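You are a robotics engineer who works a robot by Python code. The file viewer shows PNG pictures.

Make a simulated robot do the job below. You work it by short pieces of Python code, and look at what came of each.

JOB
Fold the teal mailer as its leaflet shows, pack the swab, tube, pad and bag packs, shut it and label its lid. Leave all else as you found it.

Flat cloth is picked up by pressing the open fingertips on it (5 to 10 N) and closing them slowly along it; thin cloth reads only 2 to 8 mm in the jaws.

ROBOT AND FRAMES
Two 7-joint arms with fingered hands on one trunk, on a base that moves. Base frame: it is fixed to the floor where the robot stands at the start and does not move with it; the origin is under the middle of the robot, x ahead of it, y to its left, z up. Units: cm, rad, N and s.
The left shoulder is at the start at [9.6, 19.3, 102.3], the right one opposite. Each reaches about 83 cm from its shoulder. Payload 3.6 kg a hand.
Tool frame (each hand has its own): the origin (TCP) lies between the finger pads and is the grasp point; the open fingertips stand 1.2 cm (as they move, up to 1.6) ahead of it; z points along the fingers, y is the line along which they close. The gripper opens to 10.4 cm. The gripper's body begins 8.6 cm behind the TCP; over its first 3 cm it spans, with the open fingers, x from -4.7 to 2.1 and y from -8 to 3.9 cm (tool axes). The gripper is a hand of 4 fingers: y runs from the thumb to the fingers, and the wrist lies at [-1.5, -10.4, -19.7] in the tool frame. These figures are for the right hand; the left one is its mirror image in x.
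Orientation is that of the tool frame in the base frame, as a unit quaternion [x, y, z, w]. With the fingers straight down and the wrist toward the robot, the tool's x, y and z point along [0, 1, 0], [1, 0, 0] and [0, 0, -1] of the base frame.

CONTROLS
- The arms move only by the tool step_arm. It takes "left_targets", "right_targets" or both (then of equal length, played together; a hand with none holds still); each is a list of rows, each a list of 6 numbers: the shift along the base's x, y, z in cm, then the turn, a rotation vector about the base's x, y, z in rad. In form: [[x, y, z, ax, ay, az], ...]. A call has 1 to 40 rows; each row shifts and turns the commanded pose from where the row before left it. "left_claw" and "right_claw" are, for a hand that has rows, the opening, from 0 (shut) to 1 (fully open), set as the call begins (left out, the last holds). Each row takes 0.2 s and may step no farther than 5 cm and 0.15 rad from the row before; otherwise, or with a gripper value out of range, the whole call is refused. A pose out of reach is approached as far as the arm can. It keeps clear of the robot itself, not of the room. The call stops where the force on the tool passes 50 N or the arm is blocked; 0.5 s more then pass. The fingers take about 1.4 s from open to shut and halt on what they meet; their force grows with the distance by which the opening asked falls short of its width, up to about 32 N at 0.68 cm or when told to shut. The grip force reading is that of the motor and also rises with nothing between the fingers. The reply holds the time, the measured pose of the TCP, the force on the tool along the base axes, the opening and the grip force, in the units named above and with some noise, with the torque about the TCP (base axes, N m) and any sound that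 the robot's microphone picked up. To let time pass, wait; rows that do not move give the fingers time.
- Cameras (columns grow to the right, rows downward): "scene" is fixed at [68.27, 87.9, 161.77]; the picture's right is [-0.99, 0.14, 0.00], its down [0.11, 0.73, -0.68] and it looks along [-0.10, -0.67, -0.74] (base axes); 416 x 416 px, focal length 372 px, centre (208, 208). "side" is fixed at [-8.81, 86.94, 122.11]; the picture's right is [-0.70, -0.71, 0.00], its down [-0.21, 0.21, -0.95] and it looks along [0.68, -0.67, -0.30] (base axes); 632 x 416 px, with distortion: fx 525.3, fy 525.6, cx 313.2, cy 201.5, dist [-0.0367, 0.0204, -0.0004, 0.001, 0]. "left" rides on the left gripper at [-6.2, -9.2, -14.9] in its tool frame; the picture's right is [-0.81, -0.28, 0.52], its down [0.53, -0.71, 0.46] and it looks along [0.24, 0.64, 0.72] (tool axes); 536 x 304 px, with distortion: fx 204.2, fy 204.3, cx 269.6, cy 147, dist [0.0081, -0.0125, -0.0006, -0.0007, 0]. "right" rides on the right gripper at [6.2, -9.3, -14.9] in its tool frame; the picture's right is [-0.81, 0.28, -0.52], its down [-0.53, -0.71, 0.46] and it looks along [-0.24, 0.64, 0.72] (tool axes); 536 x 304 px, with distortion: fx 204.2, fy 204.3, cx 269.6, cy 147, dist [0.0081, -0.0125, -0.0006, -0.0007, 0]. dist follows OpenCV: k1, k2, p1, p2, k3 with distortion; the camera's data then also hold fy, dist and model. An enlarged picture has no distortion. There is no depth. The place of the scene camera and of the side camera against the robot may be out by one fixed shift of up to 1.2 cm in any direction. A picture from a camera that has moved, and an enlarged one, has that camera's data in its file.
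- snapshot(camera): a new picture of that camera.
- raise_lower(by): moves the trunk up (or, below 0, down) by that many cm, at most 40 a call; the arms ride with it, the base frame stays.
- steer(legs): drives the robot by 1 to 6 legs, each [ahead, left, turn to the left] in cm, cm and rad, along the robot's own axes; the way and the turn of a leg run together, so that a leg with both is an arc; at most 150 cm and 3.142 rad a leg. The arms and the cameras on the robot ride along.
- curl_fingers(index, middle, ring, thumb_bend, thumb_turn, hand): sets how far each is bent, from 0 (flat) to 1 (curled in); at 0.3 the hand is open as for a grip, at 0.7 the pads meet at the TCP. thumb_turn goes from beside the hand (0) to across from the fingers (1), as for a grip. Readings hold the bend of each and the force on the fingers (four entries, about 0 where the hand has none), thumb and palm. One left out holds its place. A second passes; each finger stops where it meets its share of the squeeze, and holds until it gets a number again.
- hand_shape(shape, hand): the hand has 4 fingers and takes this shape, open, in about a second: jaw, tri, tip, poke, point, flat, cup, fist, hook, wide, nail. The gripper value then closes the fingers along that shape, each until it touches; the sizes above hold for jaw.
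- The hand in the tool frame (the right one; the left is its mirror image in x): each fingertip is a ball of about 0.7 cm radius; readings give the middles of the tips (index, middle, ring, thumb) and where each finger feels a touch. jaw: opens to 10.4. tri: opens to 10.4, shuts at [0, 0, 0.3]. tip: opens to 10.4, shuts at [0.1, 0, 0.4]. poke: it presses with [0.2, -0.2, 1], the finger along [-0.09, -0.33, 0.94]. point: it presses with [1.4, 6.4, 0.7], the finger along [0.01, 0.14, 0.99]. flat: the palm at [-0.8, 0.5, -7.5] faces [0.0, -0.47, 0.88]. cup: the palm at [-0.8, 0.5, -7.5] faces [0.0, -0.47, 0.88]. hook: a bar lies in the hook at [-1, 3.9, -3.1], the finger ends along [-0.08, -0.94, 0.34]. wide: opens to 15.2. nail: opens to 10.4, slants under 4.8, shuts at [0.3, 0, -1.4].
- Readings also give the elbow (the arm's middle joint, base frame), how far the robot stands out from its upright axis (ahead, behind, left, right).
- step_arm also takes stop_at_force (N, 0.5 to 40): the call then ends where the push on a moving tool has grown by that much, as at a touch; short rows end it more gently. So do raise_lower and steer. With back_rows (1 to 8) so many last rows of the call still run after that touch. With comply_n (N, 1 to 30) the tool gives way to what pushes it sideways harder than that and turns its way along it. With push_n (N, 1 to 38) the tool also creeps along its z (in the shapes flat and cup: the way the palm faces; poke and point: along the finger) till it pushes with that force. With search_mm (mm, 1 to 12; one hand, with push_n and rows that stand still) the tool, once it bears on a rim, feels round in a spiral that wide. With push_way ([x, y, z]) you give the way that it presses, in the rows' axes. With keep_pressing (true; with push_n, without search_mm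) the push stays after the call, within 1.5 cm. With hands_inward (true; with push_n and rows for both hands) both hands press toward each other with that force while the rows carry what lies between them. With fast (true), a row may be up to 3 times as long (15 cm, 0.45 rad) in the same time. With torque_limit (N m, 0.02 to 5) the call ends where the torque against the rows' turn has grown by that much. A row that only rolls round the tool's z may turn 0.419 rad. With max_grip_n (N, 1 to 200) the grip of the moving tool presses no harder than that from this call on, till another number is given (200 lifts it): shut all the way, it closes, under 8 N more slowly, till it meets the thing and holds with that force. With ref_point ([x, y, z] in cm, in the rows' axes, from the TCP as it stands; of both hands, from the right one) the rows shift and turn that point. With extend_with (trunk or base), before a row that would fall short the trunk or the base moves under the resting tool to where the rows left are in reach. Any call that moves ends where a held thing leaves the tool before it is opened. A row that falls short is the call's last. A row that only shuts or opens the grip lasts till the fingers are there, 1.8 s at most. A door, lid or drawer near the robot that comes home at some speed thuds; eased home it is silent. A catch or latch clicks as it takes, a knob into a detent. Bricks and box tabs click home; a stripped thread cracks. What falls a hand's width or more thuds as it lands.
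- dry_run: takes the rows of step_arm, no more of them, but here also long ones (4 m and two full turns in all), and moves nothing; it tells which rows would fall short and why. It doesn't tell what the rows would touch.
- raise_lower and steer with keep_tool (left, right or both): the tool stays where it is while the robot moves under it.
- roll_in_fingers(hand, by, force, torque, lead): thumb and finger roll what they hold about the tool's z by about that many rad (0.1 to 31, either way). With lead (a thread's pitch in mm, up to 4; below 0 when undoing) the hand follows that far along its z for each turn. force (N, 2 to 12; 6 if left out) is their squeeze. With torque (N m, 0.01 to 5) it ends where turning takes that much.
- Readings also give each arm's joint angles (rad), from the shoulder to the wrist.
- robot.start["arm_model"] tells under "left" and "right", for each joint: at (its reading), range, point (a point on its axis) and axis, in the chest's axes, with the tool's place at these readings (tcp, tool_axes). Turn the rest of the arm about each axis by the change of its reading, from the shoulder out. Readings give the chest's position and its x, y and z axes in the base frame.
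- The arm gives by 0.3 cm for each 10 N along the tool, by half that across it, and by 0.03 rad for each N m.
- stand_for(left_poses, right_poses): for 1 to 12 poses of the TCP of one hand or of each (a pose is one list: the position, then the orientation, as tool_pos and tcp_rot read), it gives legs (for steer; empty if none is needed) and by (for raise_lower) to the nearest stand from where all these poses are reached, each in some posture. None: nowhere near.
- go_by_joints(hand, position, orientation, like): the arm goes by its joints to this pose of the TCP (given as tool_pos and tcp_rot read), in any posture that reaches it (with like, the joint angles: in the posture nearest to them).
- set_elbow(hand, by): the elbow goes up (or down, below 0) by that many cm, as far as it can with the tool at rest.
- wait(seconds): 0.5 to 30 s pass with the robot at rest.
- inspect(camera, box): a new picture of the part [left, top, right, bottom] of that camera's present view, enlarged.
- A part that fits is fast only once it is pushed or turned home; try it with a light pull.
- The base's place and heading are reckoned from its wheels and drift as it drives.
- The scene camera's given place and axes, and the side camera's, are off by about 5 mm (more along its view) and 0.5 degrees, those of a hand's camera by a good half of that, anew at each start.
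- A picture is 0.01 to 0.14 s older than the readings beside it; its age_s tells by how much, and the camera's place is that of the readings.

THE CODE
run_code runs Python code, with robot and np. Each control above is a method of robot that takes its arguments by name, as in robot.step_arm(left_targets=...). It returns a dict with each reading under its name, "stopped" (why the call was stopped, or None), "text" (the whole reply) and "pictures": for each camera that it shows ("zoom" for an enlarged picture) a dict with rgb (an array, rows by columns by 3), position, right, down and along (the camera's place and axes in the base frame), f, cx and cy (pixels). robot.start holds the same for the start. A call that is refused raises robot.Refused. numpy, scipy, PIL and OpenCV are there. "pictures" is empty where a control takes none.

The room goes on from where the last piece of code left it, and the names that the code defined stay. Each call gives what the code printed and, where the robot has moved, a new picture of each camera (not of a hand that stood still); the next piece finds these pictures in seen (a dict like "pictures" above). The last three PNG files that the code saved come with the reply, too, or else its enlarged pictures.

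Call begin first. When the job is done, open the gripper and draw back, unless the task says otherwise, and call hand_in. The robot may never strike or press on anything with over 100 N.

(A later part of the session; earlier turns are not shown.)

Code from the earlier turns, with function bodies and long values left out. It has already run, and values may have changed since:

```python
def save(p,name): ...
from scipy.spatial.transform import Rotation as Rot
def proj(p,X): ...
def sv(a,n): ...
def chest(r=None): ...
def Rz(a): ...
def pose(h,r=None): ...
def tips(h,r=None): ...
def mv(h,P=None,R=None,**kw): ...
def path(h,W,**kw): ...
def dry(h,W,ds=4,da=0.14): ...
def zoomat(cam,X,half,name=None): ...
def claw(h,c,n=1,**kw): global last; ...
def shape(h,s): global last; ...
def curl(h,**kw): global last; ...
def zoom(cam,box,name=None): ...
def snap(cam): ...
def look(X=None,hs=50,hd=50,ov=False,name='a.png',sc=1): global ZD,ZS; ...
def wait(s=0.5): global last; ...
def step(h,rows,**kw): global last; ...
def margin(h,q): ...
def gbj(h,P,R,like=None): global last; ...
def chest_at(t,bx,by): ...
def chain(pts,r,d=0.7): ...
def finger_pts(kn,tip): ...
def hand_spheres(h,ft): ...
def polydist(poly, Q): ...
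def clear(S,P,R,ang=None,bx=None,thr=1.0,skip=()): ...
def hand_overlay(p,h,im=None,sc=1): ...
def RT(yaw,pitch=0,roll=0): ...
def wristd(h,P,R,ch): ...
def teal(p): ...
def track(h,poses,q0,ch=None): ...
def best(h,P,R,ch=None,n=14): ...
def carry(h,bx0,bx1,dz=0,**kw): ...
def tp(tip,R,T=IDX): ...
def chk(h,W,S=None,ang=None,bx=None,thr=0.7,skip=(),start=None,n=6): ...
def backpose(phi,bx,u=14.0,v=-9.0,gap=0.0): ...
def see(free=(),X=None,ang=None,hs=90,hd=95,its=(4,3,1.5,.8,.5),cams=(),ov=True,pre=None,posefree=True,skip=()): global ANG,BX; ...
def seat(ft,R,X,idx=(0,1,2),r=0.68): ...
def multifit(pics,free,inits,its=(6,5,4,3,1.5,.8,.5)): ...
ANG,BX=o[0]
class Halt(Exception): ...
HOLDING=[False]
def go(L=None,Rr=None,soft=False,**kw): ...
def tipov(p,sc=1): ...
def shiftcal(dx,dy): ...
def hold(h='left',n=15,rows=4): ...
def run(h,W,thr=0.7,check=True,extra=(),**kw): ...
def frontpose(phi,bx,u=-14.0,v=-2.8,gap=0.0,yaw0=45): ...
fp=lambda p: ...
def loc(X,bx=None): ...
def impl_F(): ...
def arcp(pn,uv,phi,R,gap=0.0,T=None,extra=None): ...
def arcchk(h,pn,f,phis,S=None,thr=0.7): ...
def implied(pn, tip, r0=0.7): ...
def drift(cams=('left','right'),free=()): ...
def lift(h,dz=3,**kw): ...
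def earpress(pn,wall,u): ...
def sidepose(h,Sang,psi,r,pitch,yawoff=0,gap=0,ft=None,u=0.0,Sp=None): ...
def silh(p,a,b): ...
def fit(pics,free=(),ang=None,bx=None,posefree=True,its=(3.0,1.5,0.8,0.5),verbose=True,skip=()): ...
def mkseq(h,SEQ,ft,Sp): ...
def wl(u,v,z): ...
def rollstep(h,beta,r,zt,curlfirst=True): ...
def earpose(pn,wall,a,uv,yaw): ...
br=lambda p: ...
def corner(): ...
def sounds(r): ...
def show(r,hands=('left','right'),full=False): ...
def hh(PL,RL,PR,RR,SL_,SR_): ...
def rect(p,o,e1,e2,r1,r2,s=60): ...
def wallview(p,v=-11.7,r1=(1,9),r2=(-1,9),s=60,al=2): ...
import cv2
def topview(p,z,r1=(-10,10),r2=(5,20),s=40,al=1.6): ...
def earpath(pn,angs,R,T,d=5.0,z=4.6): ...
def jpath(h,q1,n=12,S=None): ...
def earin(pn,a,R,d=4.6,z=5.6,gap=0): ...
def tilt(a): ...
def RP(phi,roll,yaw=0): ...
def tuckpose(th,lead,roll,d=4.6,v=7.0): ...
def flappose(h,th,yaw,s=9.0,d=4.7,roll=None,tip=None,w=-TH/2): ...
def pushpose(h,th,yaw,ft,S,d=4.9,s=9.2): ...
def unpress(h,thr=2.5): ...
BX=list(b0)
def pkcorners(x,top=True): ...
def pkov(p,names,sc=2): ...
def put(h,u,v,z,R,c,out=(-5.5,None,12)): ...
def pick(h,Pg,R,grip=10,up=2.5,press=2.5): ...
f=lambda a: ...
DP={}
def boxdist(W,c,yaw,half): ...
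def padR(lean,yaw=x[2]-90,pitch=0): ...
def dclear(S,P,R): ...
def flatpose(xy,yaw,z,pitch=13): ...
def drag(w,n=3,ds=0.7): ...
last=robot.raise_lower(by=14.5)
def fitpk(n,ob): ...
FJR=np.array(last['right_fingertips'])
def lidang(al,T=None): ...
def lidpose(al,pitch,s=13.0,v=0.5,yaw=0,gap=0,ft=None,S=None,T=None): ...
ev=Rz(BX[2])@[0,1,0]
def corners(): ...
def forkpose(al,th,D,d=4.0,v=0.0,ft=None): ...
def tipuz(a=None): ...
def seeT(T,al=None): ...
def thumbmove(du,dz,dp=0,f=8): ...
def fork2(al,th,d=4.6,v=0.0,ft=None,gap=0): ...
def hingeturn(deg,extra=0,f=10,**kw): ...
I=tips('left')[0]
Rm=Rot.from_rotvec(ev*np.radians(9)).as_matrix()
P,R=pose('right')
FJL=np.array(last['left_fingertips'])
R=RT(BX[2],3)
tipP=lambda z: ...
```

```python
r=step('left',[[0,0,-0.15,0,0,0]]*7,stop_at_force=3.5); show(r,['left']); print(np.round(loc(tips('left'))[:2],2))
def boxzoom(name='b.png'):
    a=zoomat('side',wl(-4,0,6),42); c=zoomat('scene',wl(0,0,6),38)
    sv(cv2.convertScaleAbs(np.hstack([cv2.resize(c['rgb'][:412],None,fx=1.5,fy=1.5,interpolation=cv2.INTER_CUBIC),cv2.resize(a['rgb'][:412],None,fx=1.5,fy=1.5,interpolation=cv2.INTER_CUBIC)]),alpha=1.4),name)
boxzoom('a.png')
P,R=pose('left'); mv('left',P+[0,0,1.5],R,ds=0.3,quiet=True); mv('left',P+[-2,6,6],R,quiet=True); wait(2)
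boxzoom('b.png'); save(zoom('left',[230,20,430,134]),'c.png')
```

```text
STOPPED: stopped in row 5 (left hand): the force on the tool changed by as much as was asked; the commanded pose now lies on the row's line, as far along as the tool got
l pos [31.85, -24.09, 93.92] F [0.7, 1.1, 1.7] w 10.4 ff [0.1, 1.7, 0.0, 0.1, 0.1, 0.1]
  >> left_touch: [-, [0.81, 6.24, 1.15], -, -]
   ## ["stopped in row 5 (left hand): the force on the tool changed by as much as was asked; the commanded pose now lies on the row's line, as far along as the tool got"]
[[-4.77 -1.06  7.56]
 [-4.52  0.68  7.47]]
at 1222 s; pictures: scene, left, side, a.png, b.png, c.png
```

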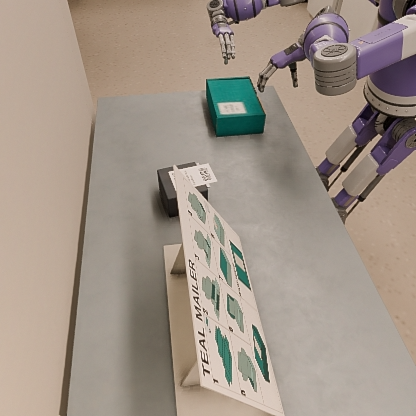

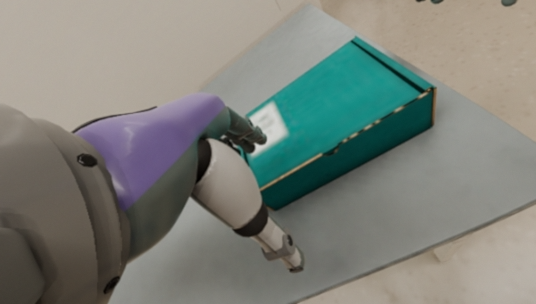

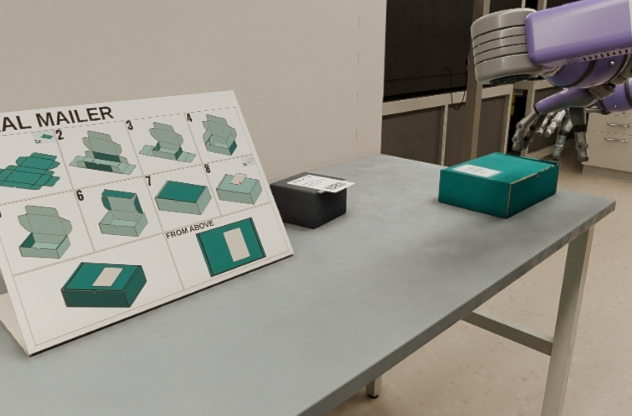

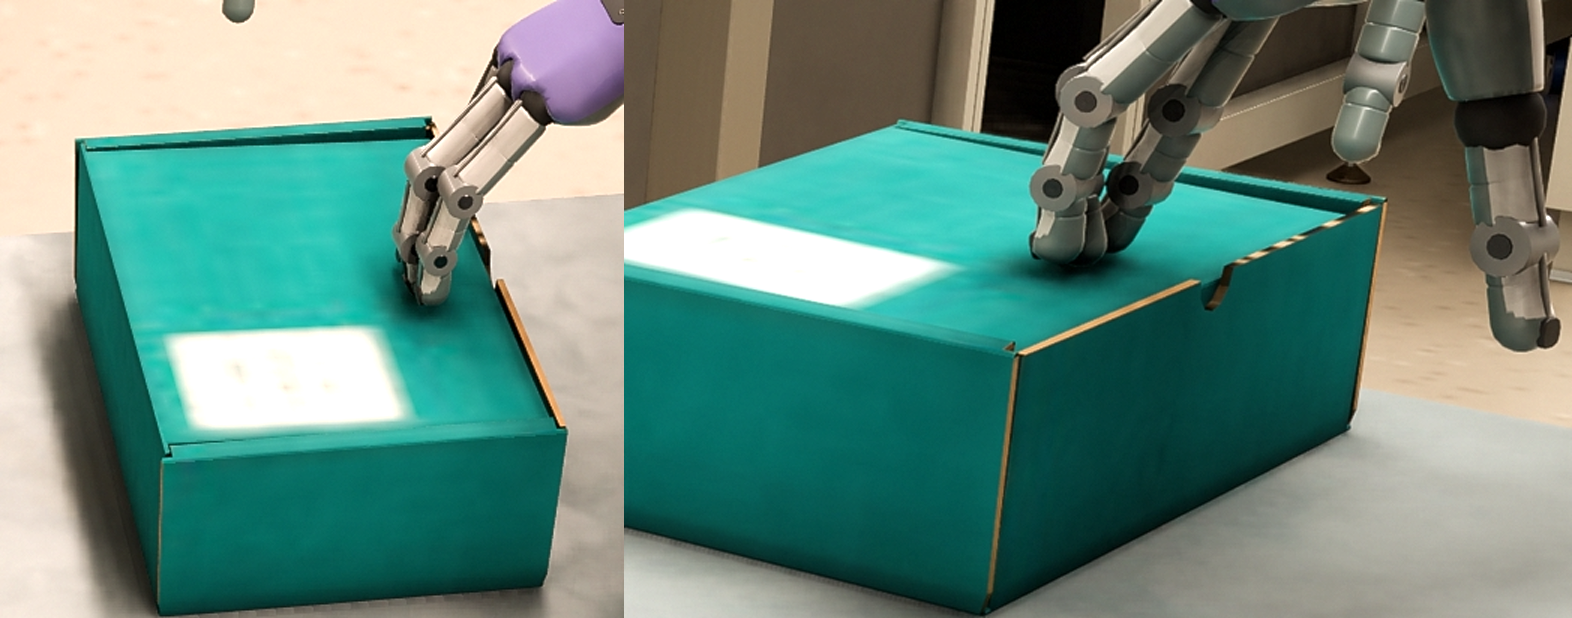

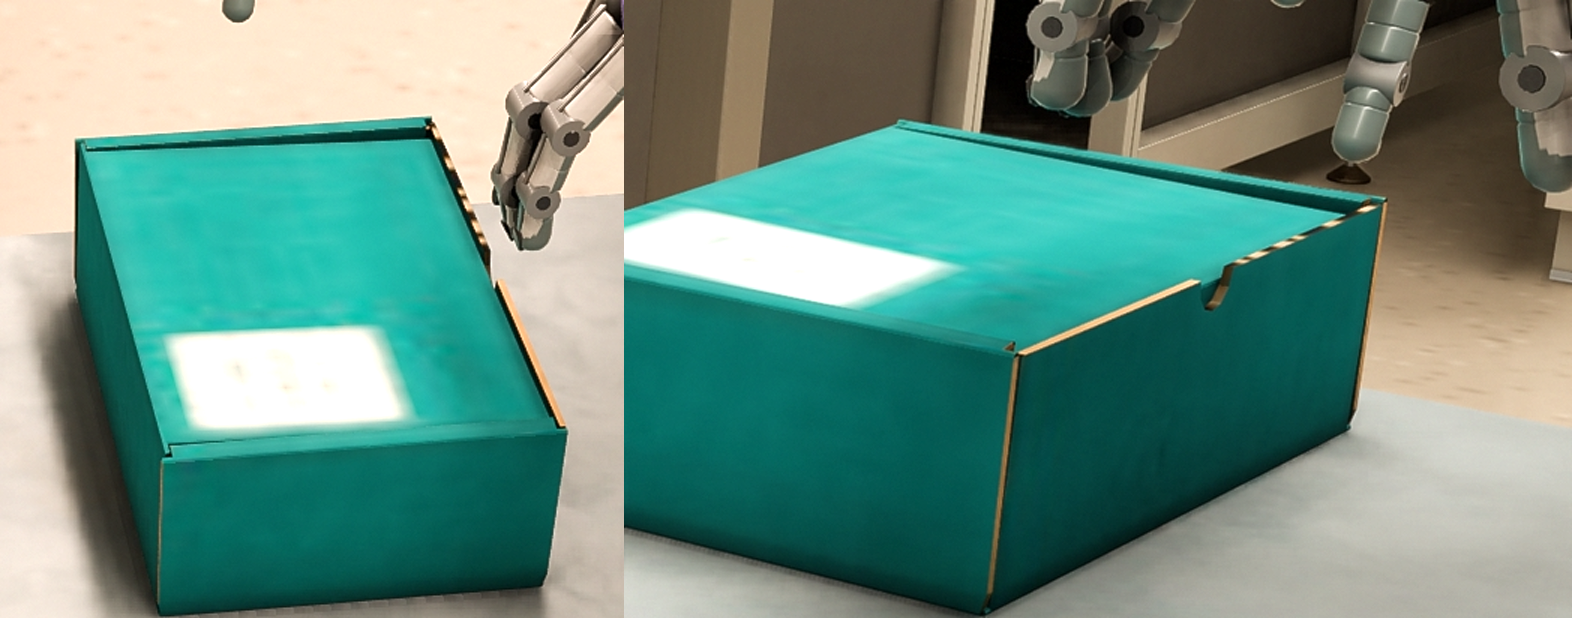

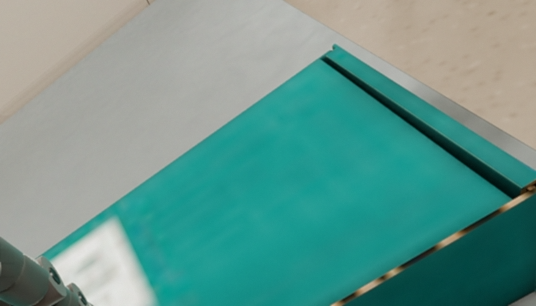

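```python
ANG.update(B=89,lid=93.3,T=86,Dl=90,Dr=90)
pics=see(free=(),X=[BX[0],BX[1],92],its=(2,1,.6),hs=50,hd=60,cams=('left',),skip=('T','Dl','Dr','eFl','eFr','eBl','eBr','Il','Ir'))
shape('left','tri'); claw('left',0.22,4); FT3=np.array(last['left_fingertips']); S3=hand_spheres('left',FT3); print(FT3)
LN=(DP['lab_near_right']+DP['lab_near_left'])/2; LY=9.9; le=Rz(LY)@[1,0,0]; print(LN)
for pitch in (55,62):
    R=RT(LY,pitch); P=LN+le*1.4-R@[0,0,0.35]
    print(pitch,clear(S3,P,R,thr=4),dclear(S3,P,R),best('left',P,R)[:2]); print(dry('left',[(np.array([42,6,104.]),RT(0,35)),(P-le*6+[0,0,2],R),(P-le*4,R),(P,R)])[:200])
c0,Rc0=chest()
R=RT(BX[2],60); P=wl(-4.35,-2,8.5)
RRp=RT(BX[2]+70,15); PRp=wl(4,-2,8)-RRp@FJR[1]
for d in ((0,0,0),(-6,-10,0),(-8,-16,0),(-6,-16,-8),(-12,-16,-8),(0,-16,0)):
    ch=(c0+d,Rc0); a=best('left',P,R,ch=ch,n=10); b=best('right',PRp,RRp,ch=ch,n=10)
    print(d,None if a is None else (a[0],a[1],np.round(a[2])),None if b is None else b[0])
```

```text
fit bx [ 42.44 -23.76  -0.8 ] {} n [181, 208, 155] med 0.08
[[-0.85  1.82  0.38]
 [ 0.95  1.89  0.38]
 [ 2.49 -0.72 -5.46]
 [-0.02 -2.04  0.3 ]]
[55.74 13.58 93.62]
55 [] [(np.float64(0.6), 'thumb'), (np.float64(0.7), 'index')] (0.98, array([ 0.53,  0.57, -0.41,  1.48, -1.18, -0.48,  1.81]))
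every row is in reach
left fingertips at the last pose, as now bent (base frame): [[58.4, 13.1, 95.1], [58.2, 14.9, 95.2], [51.7, 15.4, 96.5], [56.0, 13.6, 92.1]]
62 [('thumb', 'TABLE', 3.9), ('wrist', 'TABLE', 2.6)] [(np.float64(0.7), 'thumb'), (np.float64(0.8), 'index')] (0.91, array([ 0.51,  0.51, -0.37,  1.39,  1.5 ,  0.49, -0.96]))
every row is in reach
left fingertips at the last pose, as now bent (base frame): [[58.2, 13.1, 95.3], [58.0, 14.9, 95.3], [51.4, 15.4, 95.8], [56.3, 13.7, 91.9]]
(0, 0, 0) (0.39, array([ 0.26, -0.01, -0.94,  1.7 , -1.68, -0.91,  1.53]), array([-1., -1., 95.])) 0.88
(-6, -10, 0) (0.61, array([ 0.33,  0.21, -0.77,  1.79, -1.48, -0.78,  1.56]), array([-5., -4., 96.])) 0.68
(-8, -16, 0) (0.69, array([ 0.32,  0.31, -0.65,  1.82, -1.42, -0.68,  1.61]), array([-7., -6., 96.])) 0.47
(-6, -16, -8) (0.39, array([ 0.41,  0.45, -0.77,  2.12, -1.08, -0.9 ,  1.3 ]), array([-2., -2., 90.])) 0.19
(-12, -16, -8) (0.57, array([ 0.6 ,  0.44, -0.79,  1.94, -1.  , -0.87,  1.36]), array([-3., -3., 91.])) 0.39
(0, -16, 0) (0.5, array([ 0.03,  0.29, -0.59,  2.02, -1.61, -0.63,  1.63]), array([-7., -7., 97.])) 0.29
at 1225 s; pictures: scene, left, side, a.png
```

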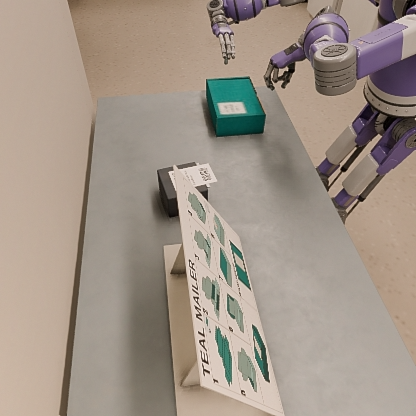

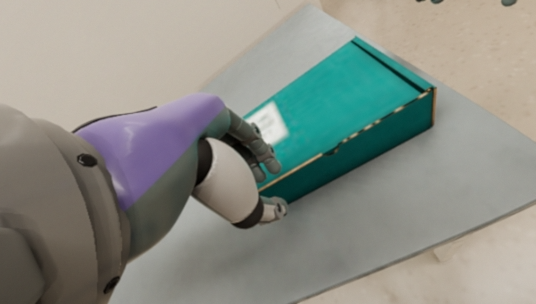

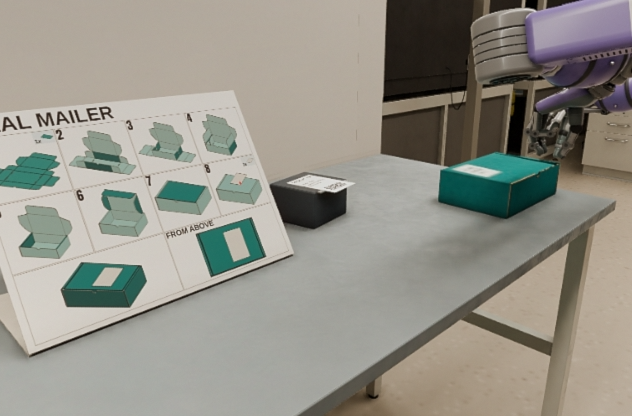

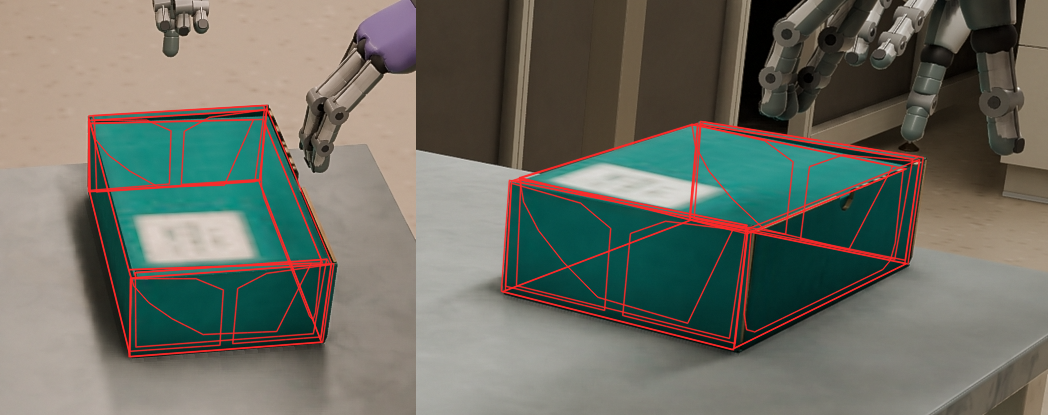

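```python
R=RT(LY,60); PLb=LN+le*1.4-R@[0,0,0.35]
run('left',[(np.array([36,-4,105.]),RT(-5,15)),(np.array([44,8,103.]),RT(0,35))],extra=[(PLb-le*6+[0,0,3],R),(PLb-le*4,R),(PLb,R)],quiet=True); print(last['left_elbow'],last['left_joint angles'])
run('left',[(PLb-le*6+[0,0,3],R),(PLb-le*4,R)],extra=[(PLb,R)],ds=1.5,stop_at_force=4); print(last['left_elbow'],last['left_joint angles'])
LAB=np.array([DP['lab_near_left'],DP['lab_near_right'],DP['lab_far_right'],[66.41,19.25,93.63]])
def labov(p,C=None,sc=2):
    C=LAB if C is None else C
    im=cv2.resize(p['rgb'],None,fx=sc,fy=sc,interpolation=cv2.INTER_CUBIC); pts=np.vstack([np.linspace(C[i],C[(i+1)%4],8) for i in range(4)])
    cv2.polylines(im,[((proj(p,pts)+0.5)*sc-0.5).round().astype(np.int32)],True,(255,0,0),1); return im
sv(labov(snap('left')),'b.png'); look([55,13,93],hs=36,hd=42); print(tips('left'))
```

```text
seg 0 {}
 seg 1 {}
left hand would fall short: row 1 (row 1: joint 4 at its end (1 is at the shoulder); short by 4.0 cm and 0.052 rad; another posture of the arm reaches the last pose; with extend_with the robot looks for a place from which the rows are in reach)
left fingertips at the last pose, as now bent (base frame): [[58.3, 13.1, 95.2], [58.1, 14.9, 95.3], [51.5, 15.4, 96.0], [56.2, 13.7, 92.0]]
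Traceback (most recent call last):
  File "code196", line 2, in <module>
    run('left',[(np.array([36,-4,105.]),RT(-5,15)),(np.array([44,8,103.]),RT(0,35))],extra=[(PLb-le*6+[0,0,3],R),(PLb-le*4,R),(PLb,R)],quiet=True); print(last['left_elbow'],last['left_joint angles'])
    ~~~^^^^^^^^^^^^^^^^^^^^^^^^^^^^^^^^^^^^^^^^^^^^^^^^^^^^^^^^^^^^^^^^^^^^^^^^^^^^^^^^^^^^^^^^^^^^^^^^^^^^^^^^^^^^^^^^^^^^^^^^^^^^^^^^^^^^^^^^^^^
  File "code53", line 10, in run
    if 'every row' not in t: print(t); raise Halt('dry')
                                       ^^^^^^^^^^^^^^^^^
Halt: dry
at 1225 s; pictures: scene, side
```

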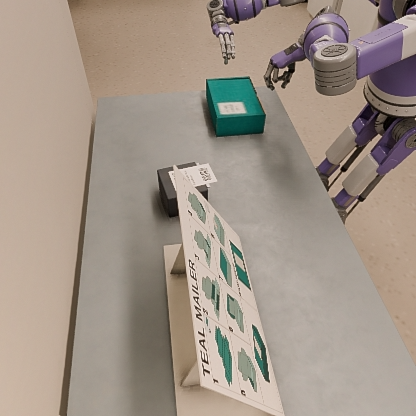

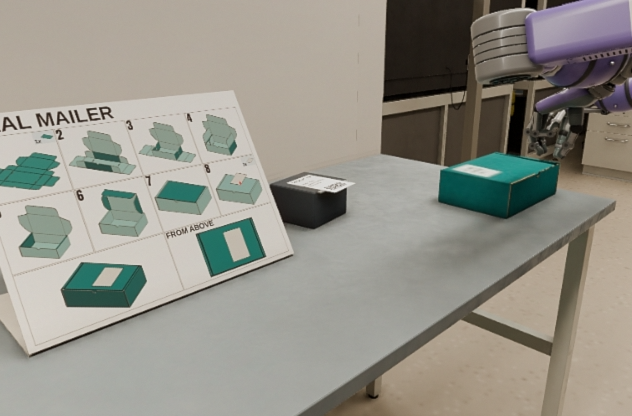

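```python
run('left',[(np.array([42,6,104.]),RT(0,35))],thr=1.5,extra=[(PLb-le*6+[0,0,3],R),(PLb-le*4,R),(PLb,R)],quiet=True); print(last['left_elbow'],last['left_joint angles'])
run('left',[(PLb-le*6+[0,0,3],R),(PLb-le*4,R)],extra=[(PLb,R)],ds=1.5,stop_at_force=4); print(last['left_elbow'],last['left_joint angles'])
LAB=np.array([DP['lab_near_left'],DP['lab_near_right'],DP['lab_far_right'],[66.41,19.25,93.63]])
def labov(p,C=None,sc=2):
    C=LAB if C is None else C
    im=cv2.resize(p['rgb'],None,fx=sc,fy=sc,interpolation=cv2.INTER_CUBIC); pts=np.vstack([np.linspace(C[i],C[(i+1)%4],8) for i in range(4)])
    cv2.polylines(im,[((proj(p,pts)+0.5)*sc-0.5).round().astype(np.int32)],True,(255,0,0),1); return im
sv(labov(snap('left')),'b.png'); look([55,13,93],hs=36,hd=42); print(tips('left'))
```

```text
seg 0 {}
[8.94, 31.41, 124.22] [1.724, 1.3, -1.932, 2.384, -0.204, -1.087, 1.758]
 seg 0 {}
 seg 1 {}
l pos [52.84, 13.34, 93.92] F [0.3, 0.1, 0.3] w 2.37 ff [0.1, 0.0, 0.0, 0.0, 0.0, 0.0]
[16.03, 25.03, 115.1] [1.354, 0.918, -1.95, 1.581, -0.876, -1.304, 2.412]
[[54.2  12.71 95.31]
 [53.93 14.49 95.37]
 [47.4  14.93 96.02]
 [52.1  13.19 92.  ]]
at 1235 s; pictures: scene, left, side, b.png, a.png
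```

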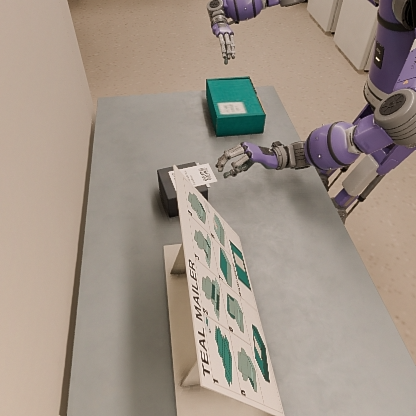

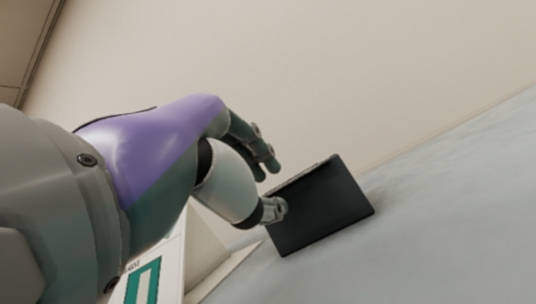

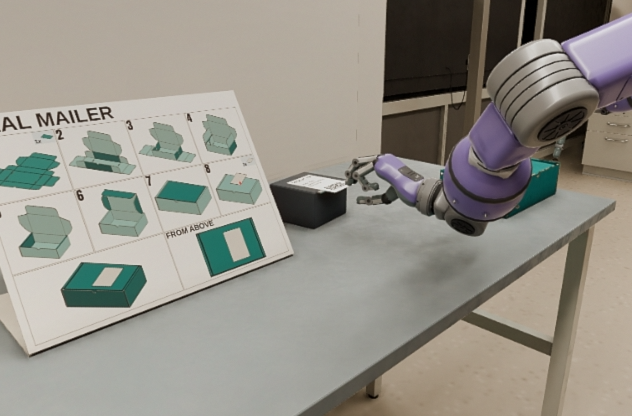

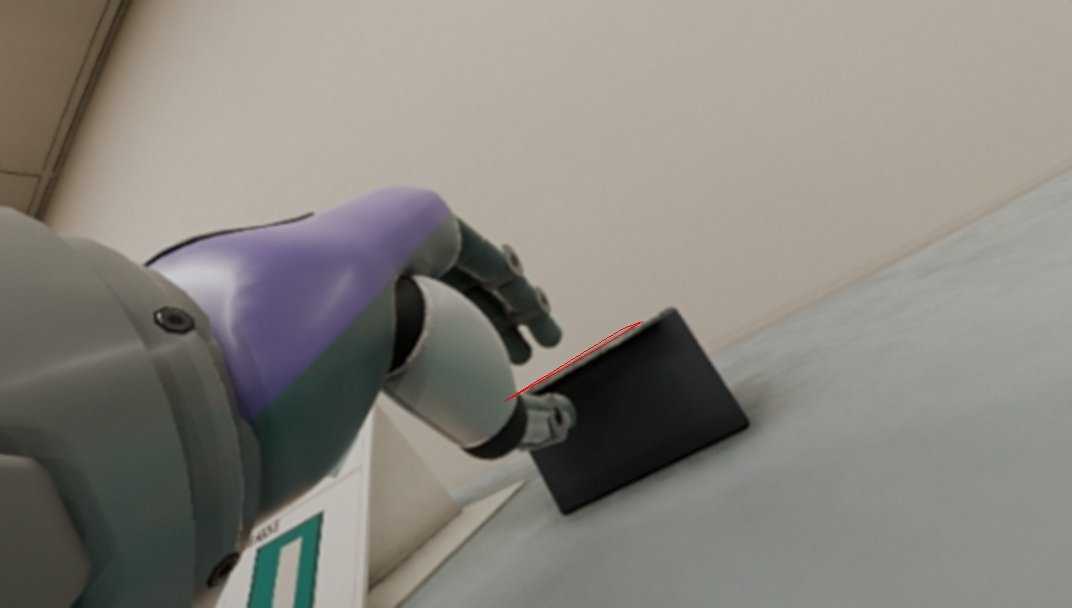

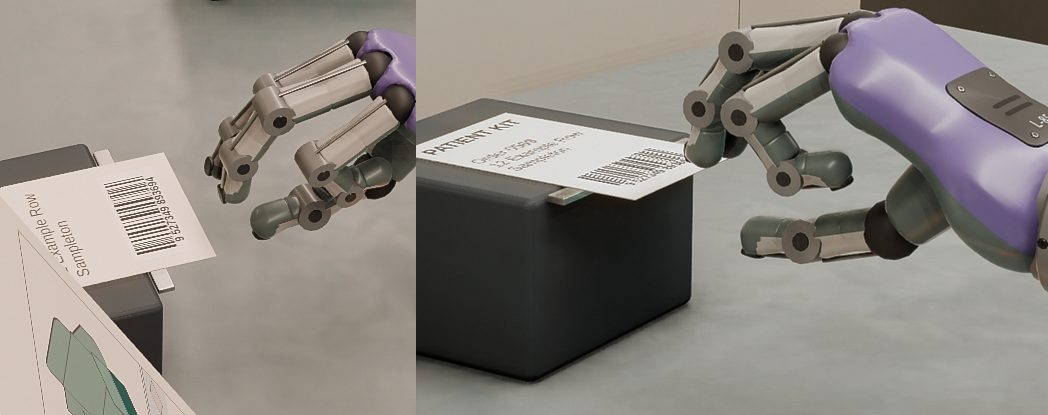

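```python
import inspect
print(pose('left'), pose('right'))
print(PLb, le, LN, LY)
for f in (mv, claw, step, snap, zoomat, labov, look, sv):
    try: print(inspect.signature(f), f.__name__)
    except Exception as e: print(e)
r=robot.snapshot(camera='left'); print(r['text'][:1500])
```

```text
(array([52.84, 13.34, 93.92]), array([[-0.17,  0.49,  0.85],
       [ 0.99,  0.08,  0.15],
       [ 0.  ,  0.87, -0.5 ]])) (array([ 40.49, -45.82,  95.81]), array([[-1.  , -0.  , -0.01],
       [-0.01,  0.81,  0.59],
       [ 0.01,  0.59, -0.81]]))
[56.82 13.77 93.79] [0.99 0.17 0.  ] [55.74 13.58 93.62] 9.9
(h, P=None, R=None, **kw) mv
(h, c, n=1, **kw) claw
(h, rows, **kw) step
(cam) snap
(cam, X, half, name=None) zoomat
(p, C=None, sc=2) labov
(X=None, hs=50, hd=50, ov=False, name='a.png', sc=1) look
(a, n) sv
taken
at 1235 s; pictures: none, as the robot has not moved
```

```python
import inspect
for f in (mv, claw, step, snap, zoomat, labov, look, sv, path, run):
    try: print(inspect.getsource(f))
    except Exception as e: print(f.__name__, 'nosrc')
p=snap('left'); print(p.keys())
a=labov(p)
print(type(a))
try:
    sv(a,'a.png')
except Exception as e: print(e)
zoomat('scene',LN+le*3,45,'b.png')
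zoomat('side',LN+le*3,60,'c.png')
```

```text
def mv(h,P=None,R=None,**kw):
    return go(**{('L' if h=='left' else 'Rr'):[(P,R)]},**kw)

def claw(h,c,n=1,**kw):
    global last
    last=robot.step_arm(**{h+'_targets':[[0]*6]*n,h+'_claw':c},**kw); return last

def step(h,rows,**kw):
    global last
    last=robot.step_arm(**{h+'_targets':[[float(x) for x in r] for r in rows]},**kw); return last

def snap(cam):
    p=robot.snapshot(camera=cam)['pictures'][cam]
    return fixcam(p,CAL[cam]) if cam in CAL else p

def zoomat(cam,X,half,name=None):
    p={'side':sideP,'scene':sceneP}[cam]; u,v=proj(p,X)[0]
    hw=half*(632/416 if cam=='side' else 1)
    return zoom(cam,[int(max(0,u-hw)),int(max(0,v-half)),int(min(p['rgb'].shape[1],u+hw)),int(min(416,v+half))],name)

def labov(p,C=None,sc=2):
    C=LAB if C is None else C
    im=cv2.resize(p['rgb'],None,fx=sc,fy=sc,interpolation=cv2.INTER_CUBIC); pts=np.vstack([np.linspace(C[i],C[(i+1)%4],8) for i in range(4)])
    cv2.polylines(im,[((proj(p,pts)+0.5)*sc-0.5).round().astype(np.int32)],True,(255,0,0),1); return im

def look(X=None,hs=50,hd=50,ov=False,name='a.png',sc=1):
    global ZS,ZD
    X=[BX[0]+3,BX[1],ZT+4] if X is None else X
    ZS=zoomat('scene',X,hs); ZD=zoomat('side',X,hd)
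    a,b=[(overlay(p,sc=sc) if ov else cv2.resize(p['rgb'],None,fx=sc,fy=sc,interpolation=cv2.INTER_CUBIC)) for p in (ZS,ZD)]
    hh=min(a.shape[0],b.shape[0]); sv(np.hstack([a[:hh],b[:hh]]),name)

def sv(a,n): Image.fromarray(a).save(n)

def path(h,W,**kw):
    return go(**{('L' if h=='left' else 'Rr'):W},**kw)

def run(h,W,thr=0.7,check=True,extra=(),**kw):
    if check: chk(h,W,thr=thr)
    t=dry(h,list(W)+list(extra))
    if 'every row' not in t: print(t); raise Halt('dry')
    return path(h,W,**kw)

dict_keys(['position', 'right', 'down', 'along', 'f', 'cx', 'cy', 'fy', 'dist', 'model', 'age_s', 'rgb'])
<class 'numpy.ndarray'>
at 1235 s; pictures: a.png, b.png, c.png
```

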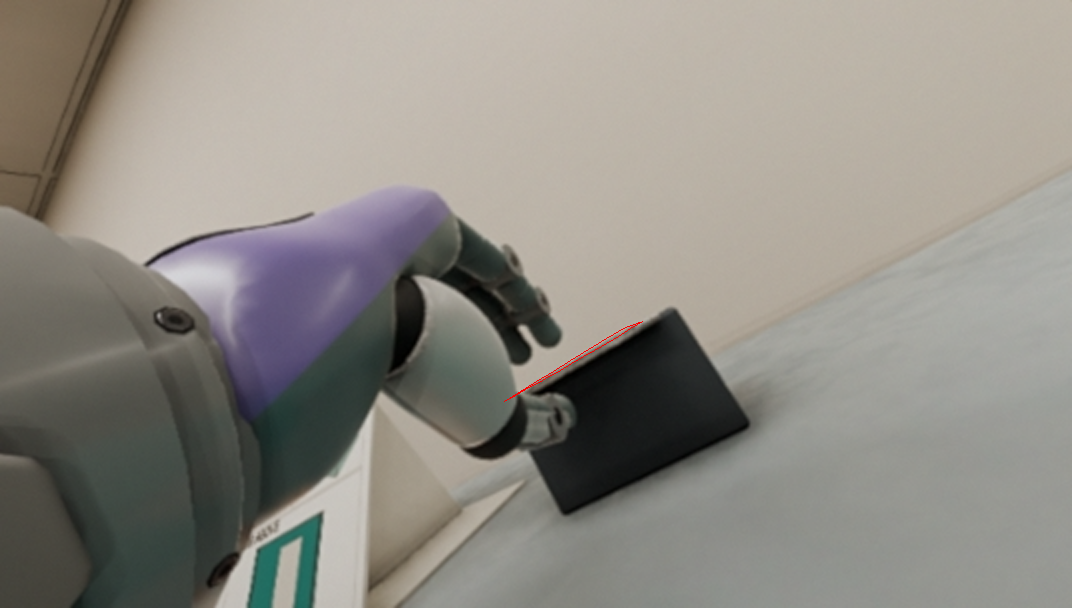

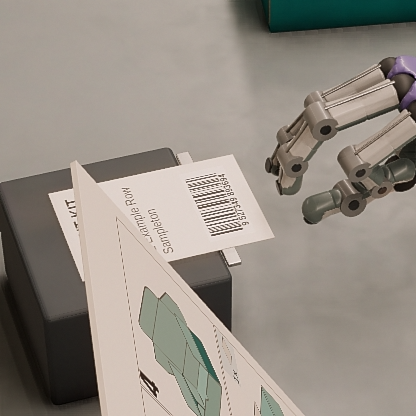

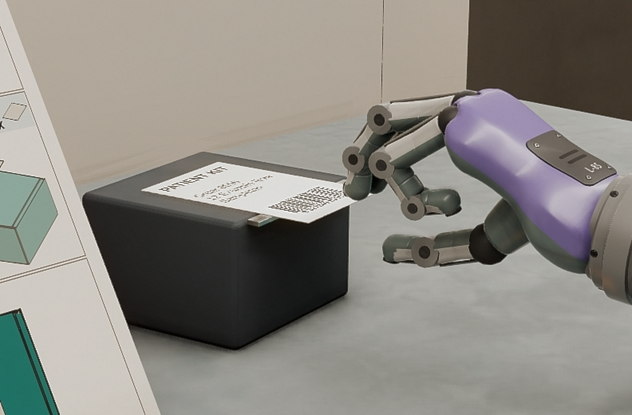

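```python
print(tips('left'))
print(dry('left',[(PLb,R)]))
mv('left',PLb,R,stop_at_force=2.5)
print(last['stopped']); print(last['text'][:900])
print(tips('left'))
p=snap('left'); sv(labov(p),'a.png')
zoomat('scene',LN+le*3,45,'b.png')
zoomat('side',LN+le*1,45,'c.png')
```

```text
[[54.2  12.71 95.31]
 [53.93 14.49 95.37]
 [47.4  14.93 96.02]
 [52.1  13.19 92.  ]]
every row is in reach
left fingertips at the last pose, as now bent (base frame): [[58.2, 13.0, 95.1], [57.9, 14.8, 95.1], [51.3, 15.2, 95.8], [56.1, 13.5, 91.8]]
l pos [56.77, 13.6, 93.76] F [-0.6, -0.5, -0.5] w 2.37 ff [0.0, 0.0, 0.1, 0.1, 0.1, 0.1]
None
time_s: 1236.9
left_tool_pos: [56.77, 13.6, 93.76]
left_tcp_rot: [0.559, 0.662, 0.382, 0.322]
left_wrist_force: [-0.6, -0.5, -0.5]
left_torque: [-0.04, -0.02, -0.03]
left_width: 2.37
left_gripper_force: 0.0
left_shape: tri
left_bend: [0.61, 0.61, 0.95, 0.61, 1.0]
left_finger forces: [0.0, 0.0, 0.1, 0.1, 0.1, 0.1]
left_fingertips: [[-0.85, 1.82, 0.38], [0.95, 1.89, 0.38], [2.49, -0.72, -5.46], [-0.02, -2.04, 0.3]]
left_joint angles: [1.384, 0.836, -1.943, 1.415, -0.848, -1.216, 2.468]
left_elbow: [17.78, 23.38, 115.2]
right_tool_pos: [40.49, -45.83, 95.81]
right_tcp_rot: [-0.003, 0.951, 0.308, -0.004]
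right_wrist_force: [-0.5, 0.3, 0.0]
right_torque: [-0.01, 0.0, 0.01]
right_width: 10.29
right_gripper_force: 0.2
right_shape: jaw
right_bend: [0.31, 0.3, 0.3, 0.3, 0.97]
right_finger forces: [0.0, 0.1, 0.1, 0.0, 0.1, 0.1]
right_fingertips: [[0.62, 5.7, 0.28], [-1.16, 5.88, 0.4], [-2.66, 5.86
[[58.14 12.97 95.14]
 [57.87 14.75 95.21]
 [51.34 15.2  95.87]
 [56.02 13.45 91.84]]
at 1237 s; pictures: scene, left, side, a.png, b.png, c.png
```

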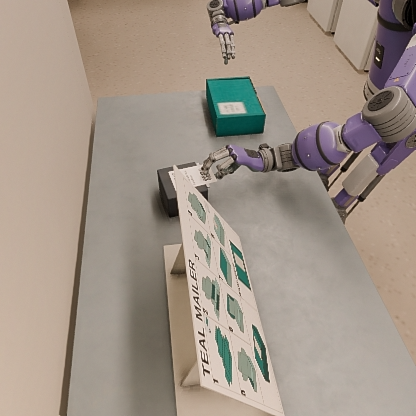

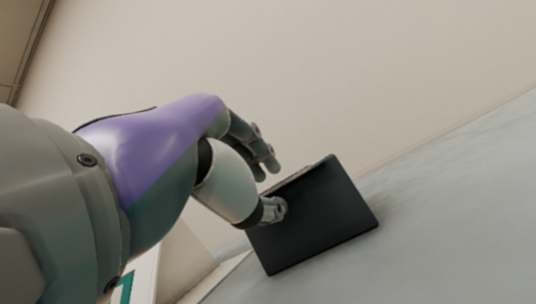

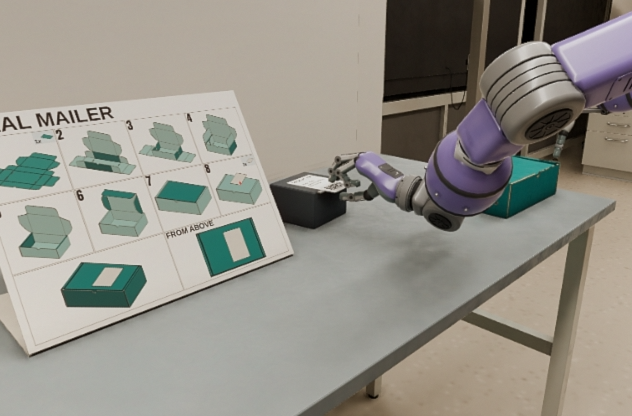

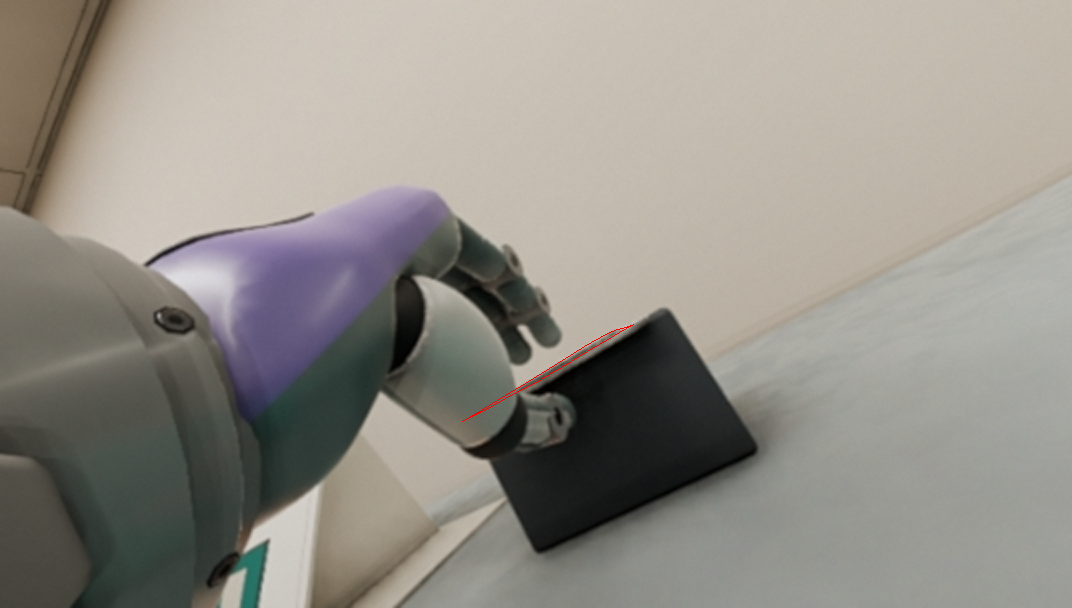

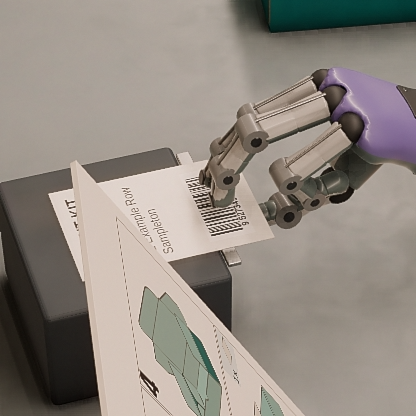

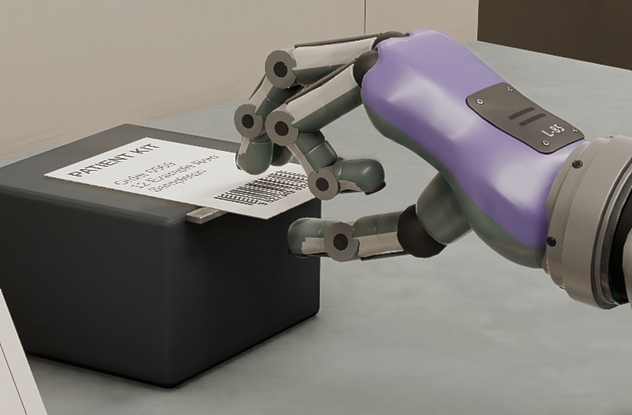

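```python
claw('left',0,6,max_grip_n=7)
print(last['stopped']); 
for k in ('left_tool_pos','left_wrist_force','left_torque','left_width','left_gripper_force','left_finger forces','left_fingertips'): print(k,last.get(k))
print([l for l in last['text'].split('\n') if 'sound' in l.lower() or 'touch' in l.lower()])
print(tips('left'))
p=snap('left'); sv(labov(p),'a.png')
zoomat('scene',LN+le*3,45,'b.png')
zoomat('side',LN+le*1,45,'c.png')
```

```text
None
left_tool_pos [56.74, 13.59, 93.68]
left_wrist_force [-0.8, 0.2, 2.4]
left_torque [0.01, -0.12, 0.0]
left_width 0.0
left_gripper_force 6.6
left_finger forces [5.6, 3.2, 0.0, 0.0, 6.3, 0.0]
left_fingertips [[-0.92, 0.68, 0.49], [0.83, 0.75, 0.39], [2.51, -0.66, -6.35], [0.0, -0.79, 0.36]]
['left_touch: [[-0.91, 0.2, 0.78], [0.56, 0.39, 1.0], -, [0.03, -0.73, -0.62]]']
[[57.65 12.82 94.03]
 [57.3  14.53 94.14]
 [50.55 15.06 96.25]
 [56.66 13.58 92.82]]
at 1239 s; pictures: scene, left, side, a.png, b.png, c.png
```

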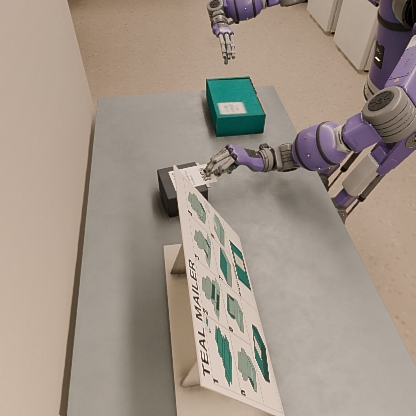

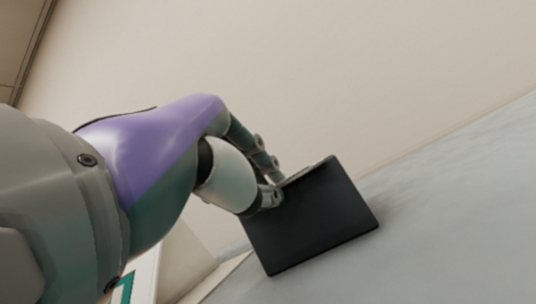

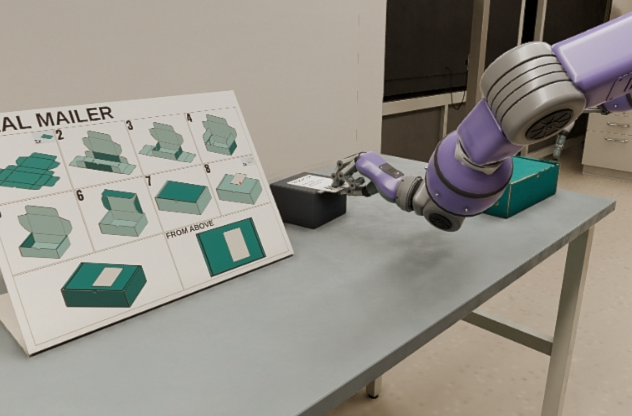

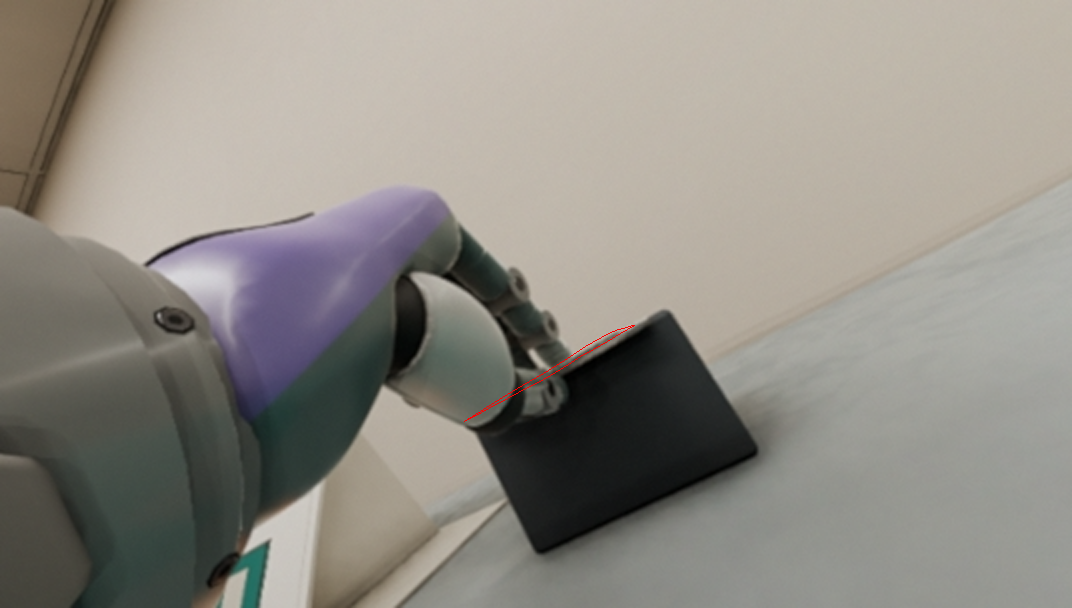

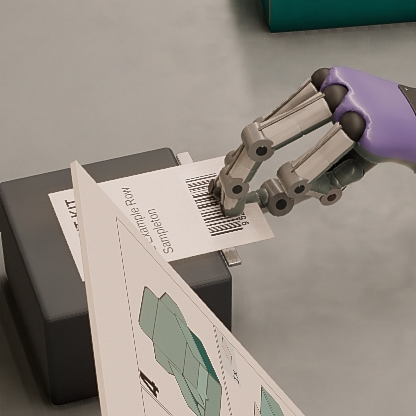

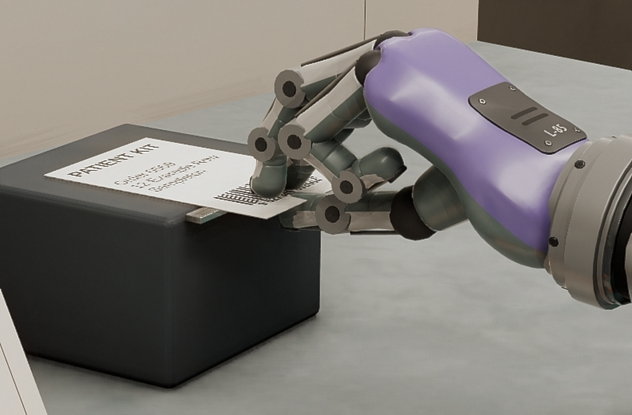

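```python
HOLDING[0]=True
def rd(h='left'):
    print('stopped:',last['stopped'])
    for k in ('tool_pos','wrist_force','torque','width','gripper_force','finger forces'): print(' ',k,last.get(h+'_'+k),end=';')
    print(); print([l for l in last['text'].split('\n') if 'sound' in l.lower() or 'touch' in l.lower() or 'heard' in l.lower()])
d=-le*0.4+np.array([0,0,0.04])
step('left',[list(d)+[0,0,0]]*5,stop_at_force=4)
rd()
p=snap('left'); sv(labov(p),'a.png')
zoomat('scene',LN+le*3,45,'b.png')
zoomat('side',LN+le*1,45,'c.png')
```

```text
stopped: None
  tool_pos [54.92, 13.27, 93.8];  wrist_force [0.3, -0.4, 0.7];  torque [0.0, -0.13, -0.03];  width 0.0;  gripper_force 6.8;  finger forces [4.5, 2.9, 0.1, 0.1, 7.1, 0.0];
['left_touch: [[-0.88, 0.19, 0.7], [0.57, 0.24, 1.0], -, [-0.13, -0.57, -0.68]]']
at 1241 s; pictures: scene, left, side, a.png, b.png, c.png
```

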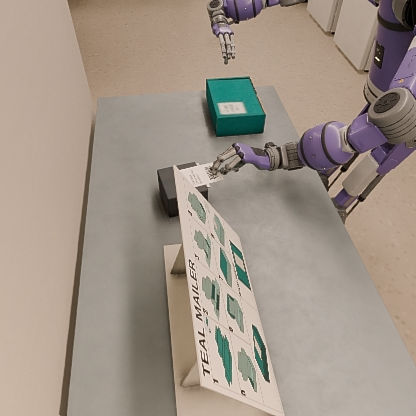

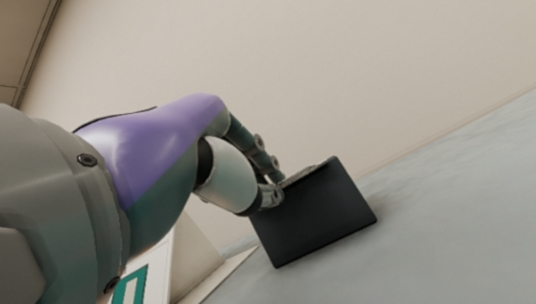

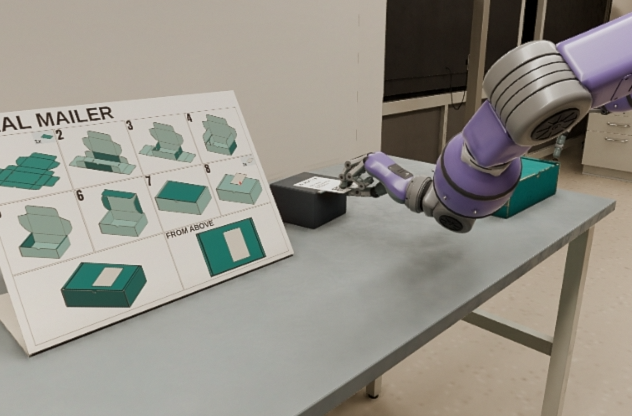

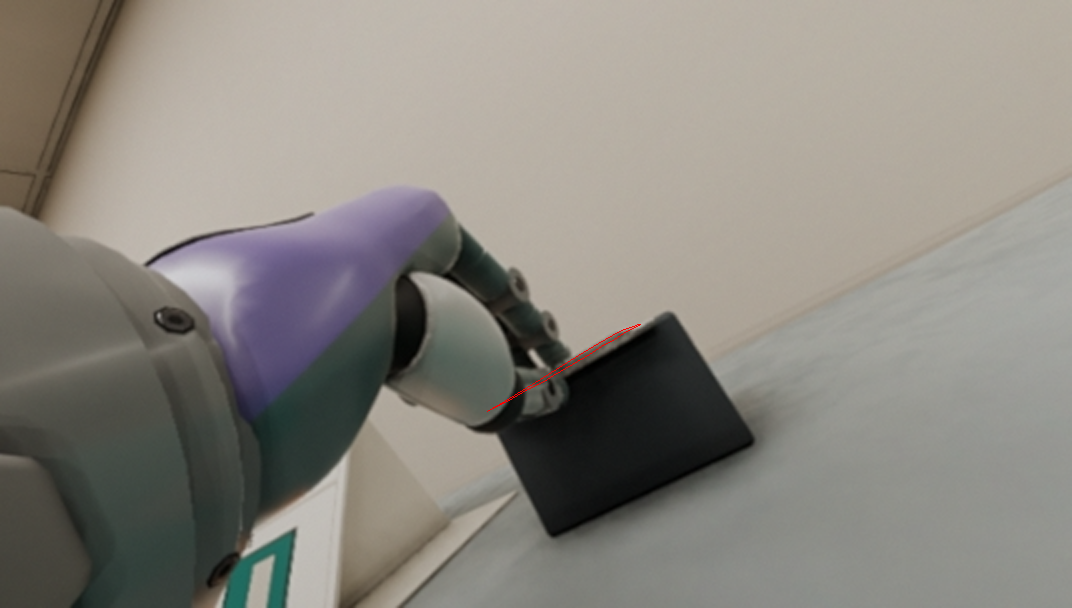

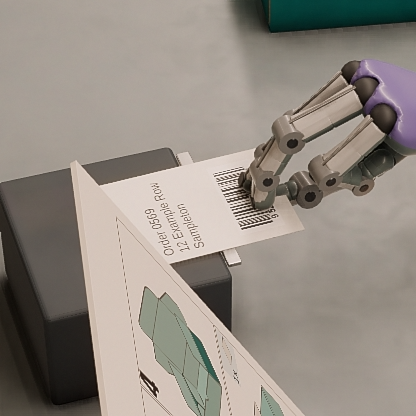

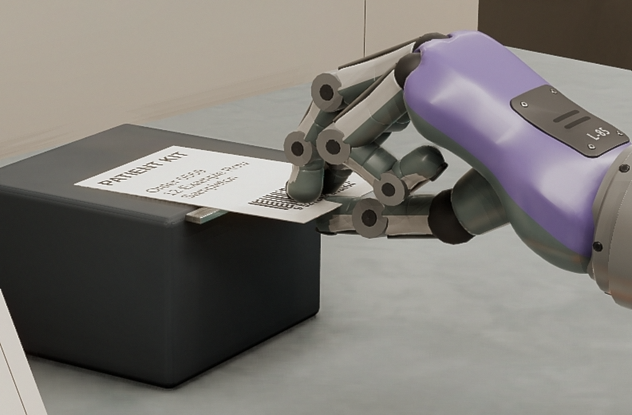

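```python
d=-le*0.15+np.array([0,0,0.35])
step('left',[list(d)+[0,0,0]]*10,stop_at_force=4)
rd()
p=snap('left'); sv(cv2.resize(p['rgb'],None,fx=2,fy=2,interpolation=cv2.INTER_CUBIC),'a.png')
zoomat('scene',LN+[0,0,2],45,'b.png')
zoomat('side',LN+[0,0,2],45,'c.png')
```

```text
stopped: None
  tool_pos [53.3, 12.88, 97.34];  wrist_force [-0.6, -0.1, 0.6];  torque [0.01, -0.04, 0.0];  width 0.0;  gripper_force 7.1;  finger forces [3.1, 2.2, 0.0, 0.1, 5.1, 0.1];
['left_touch: [[-0.92, -0.05, 0.49], [0.88, 0.06, 0.42], -, [-0.08, -0.1, 0.15]]']
at 1243 s; pictures: scene, left, side, a.png, b.png, c.png
```

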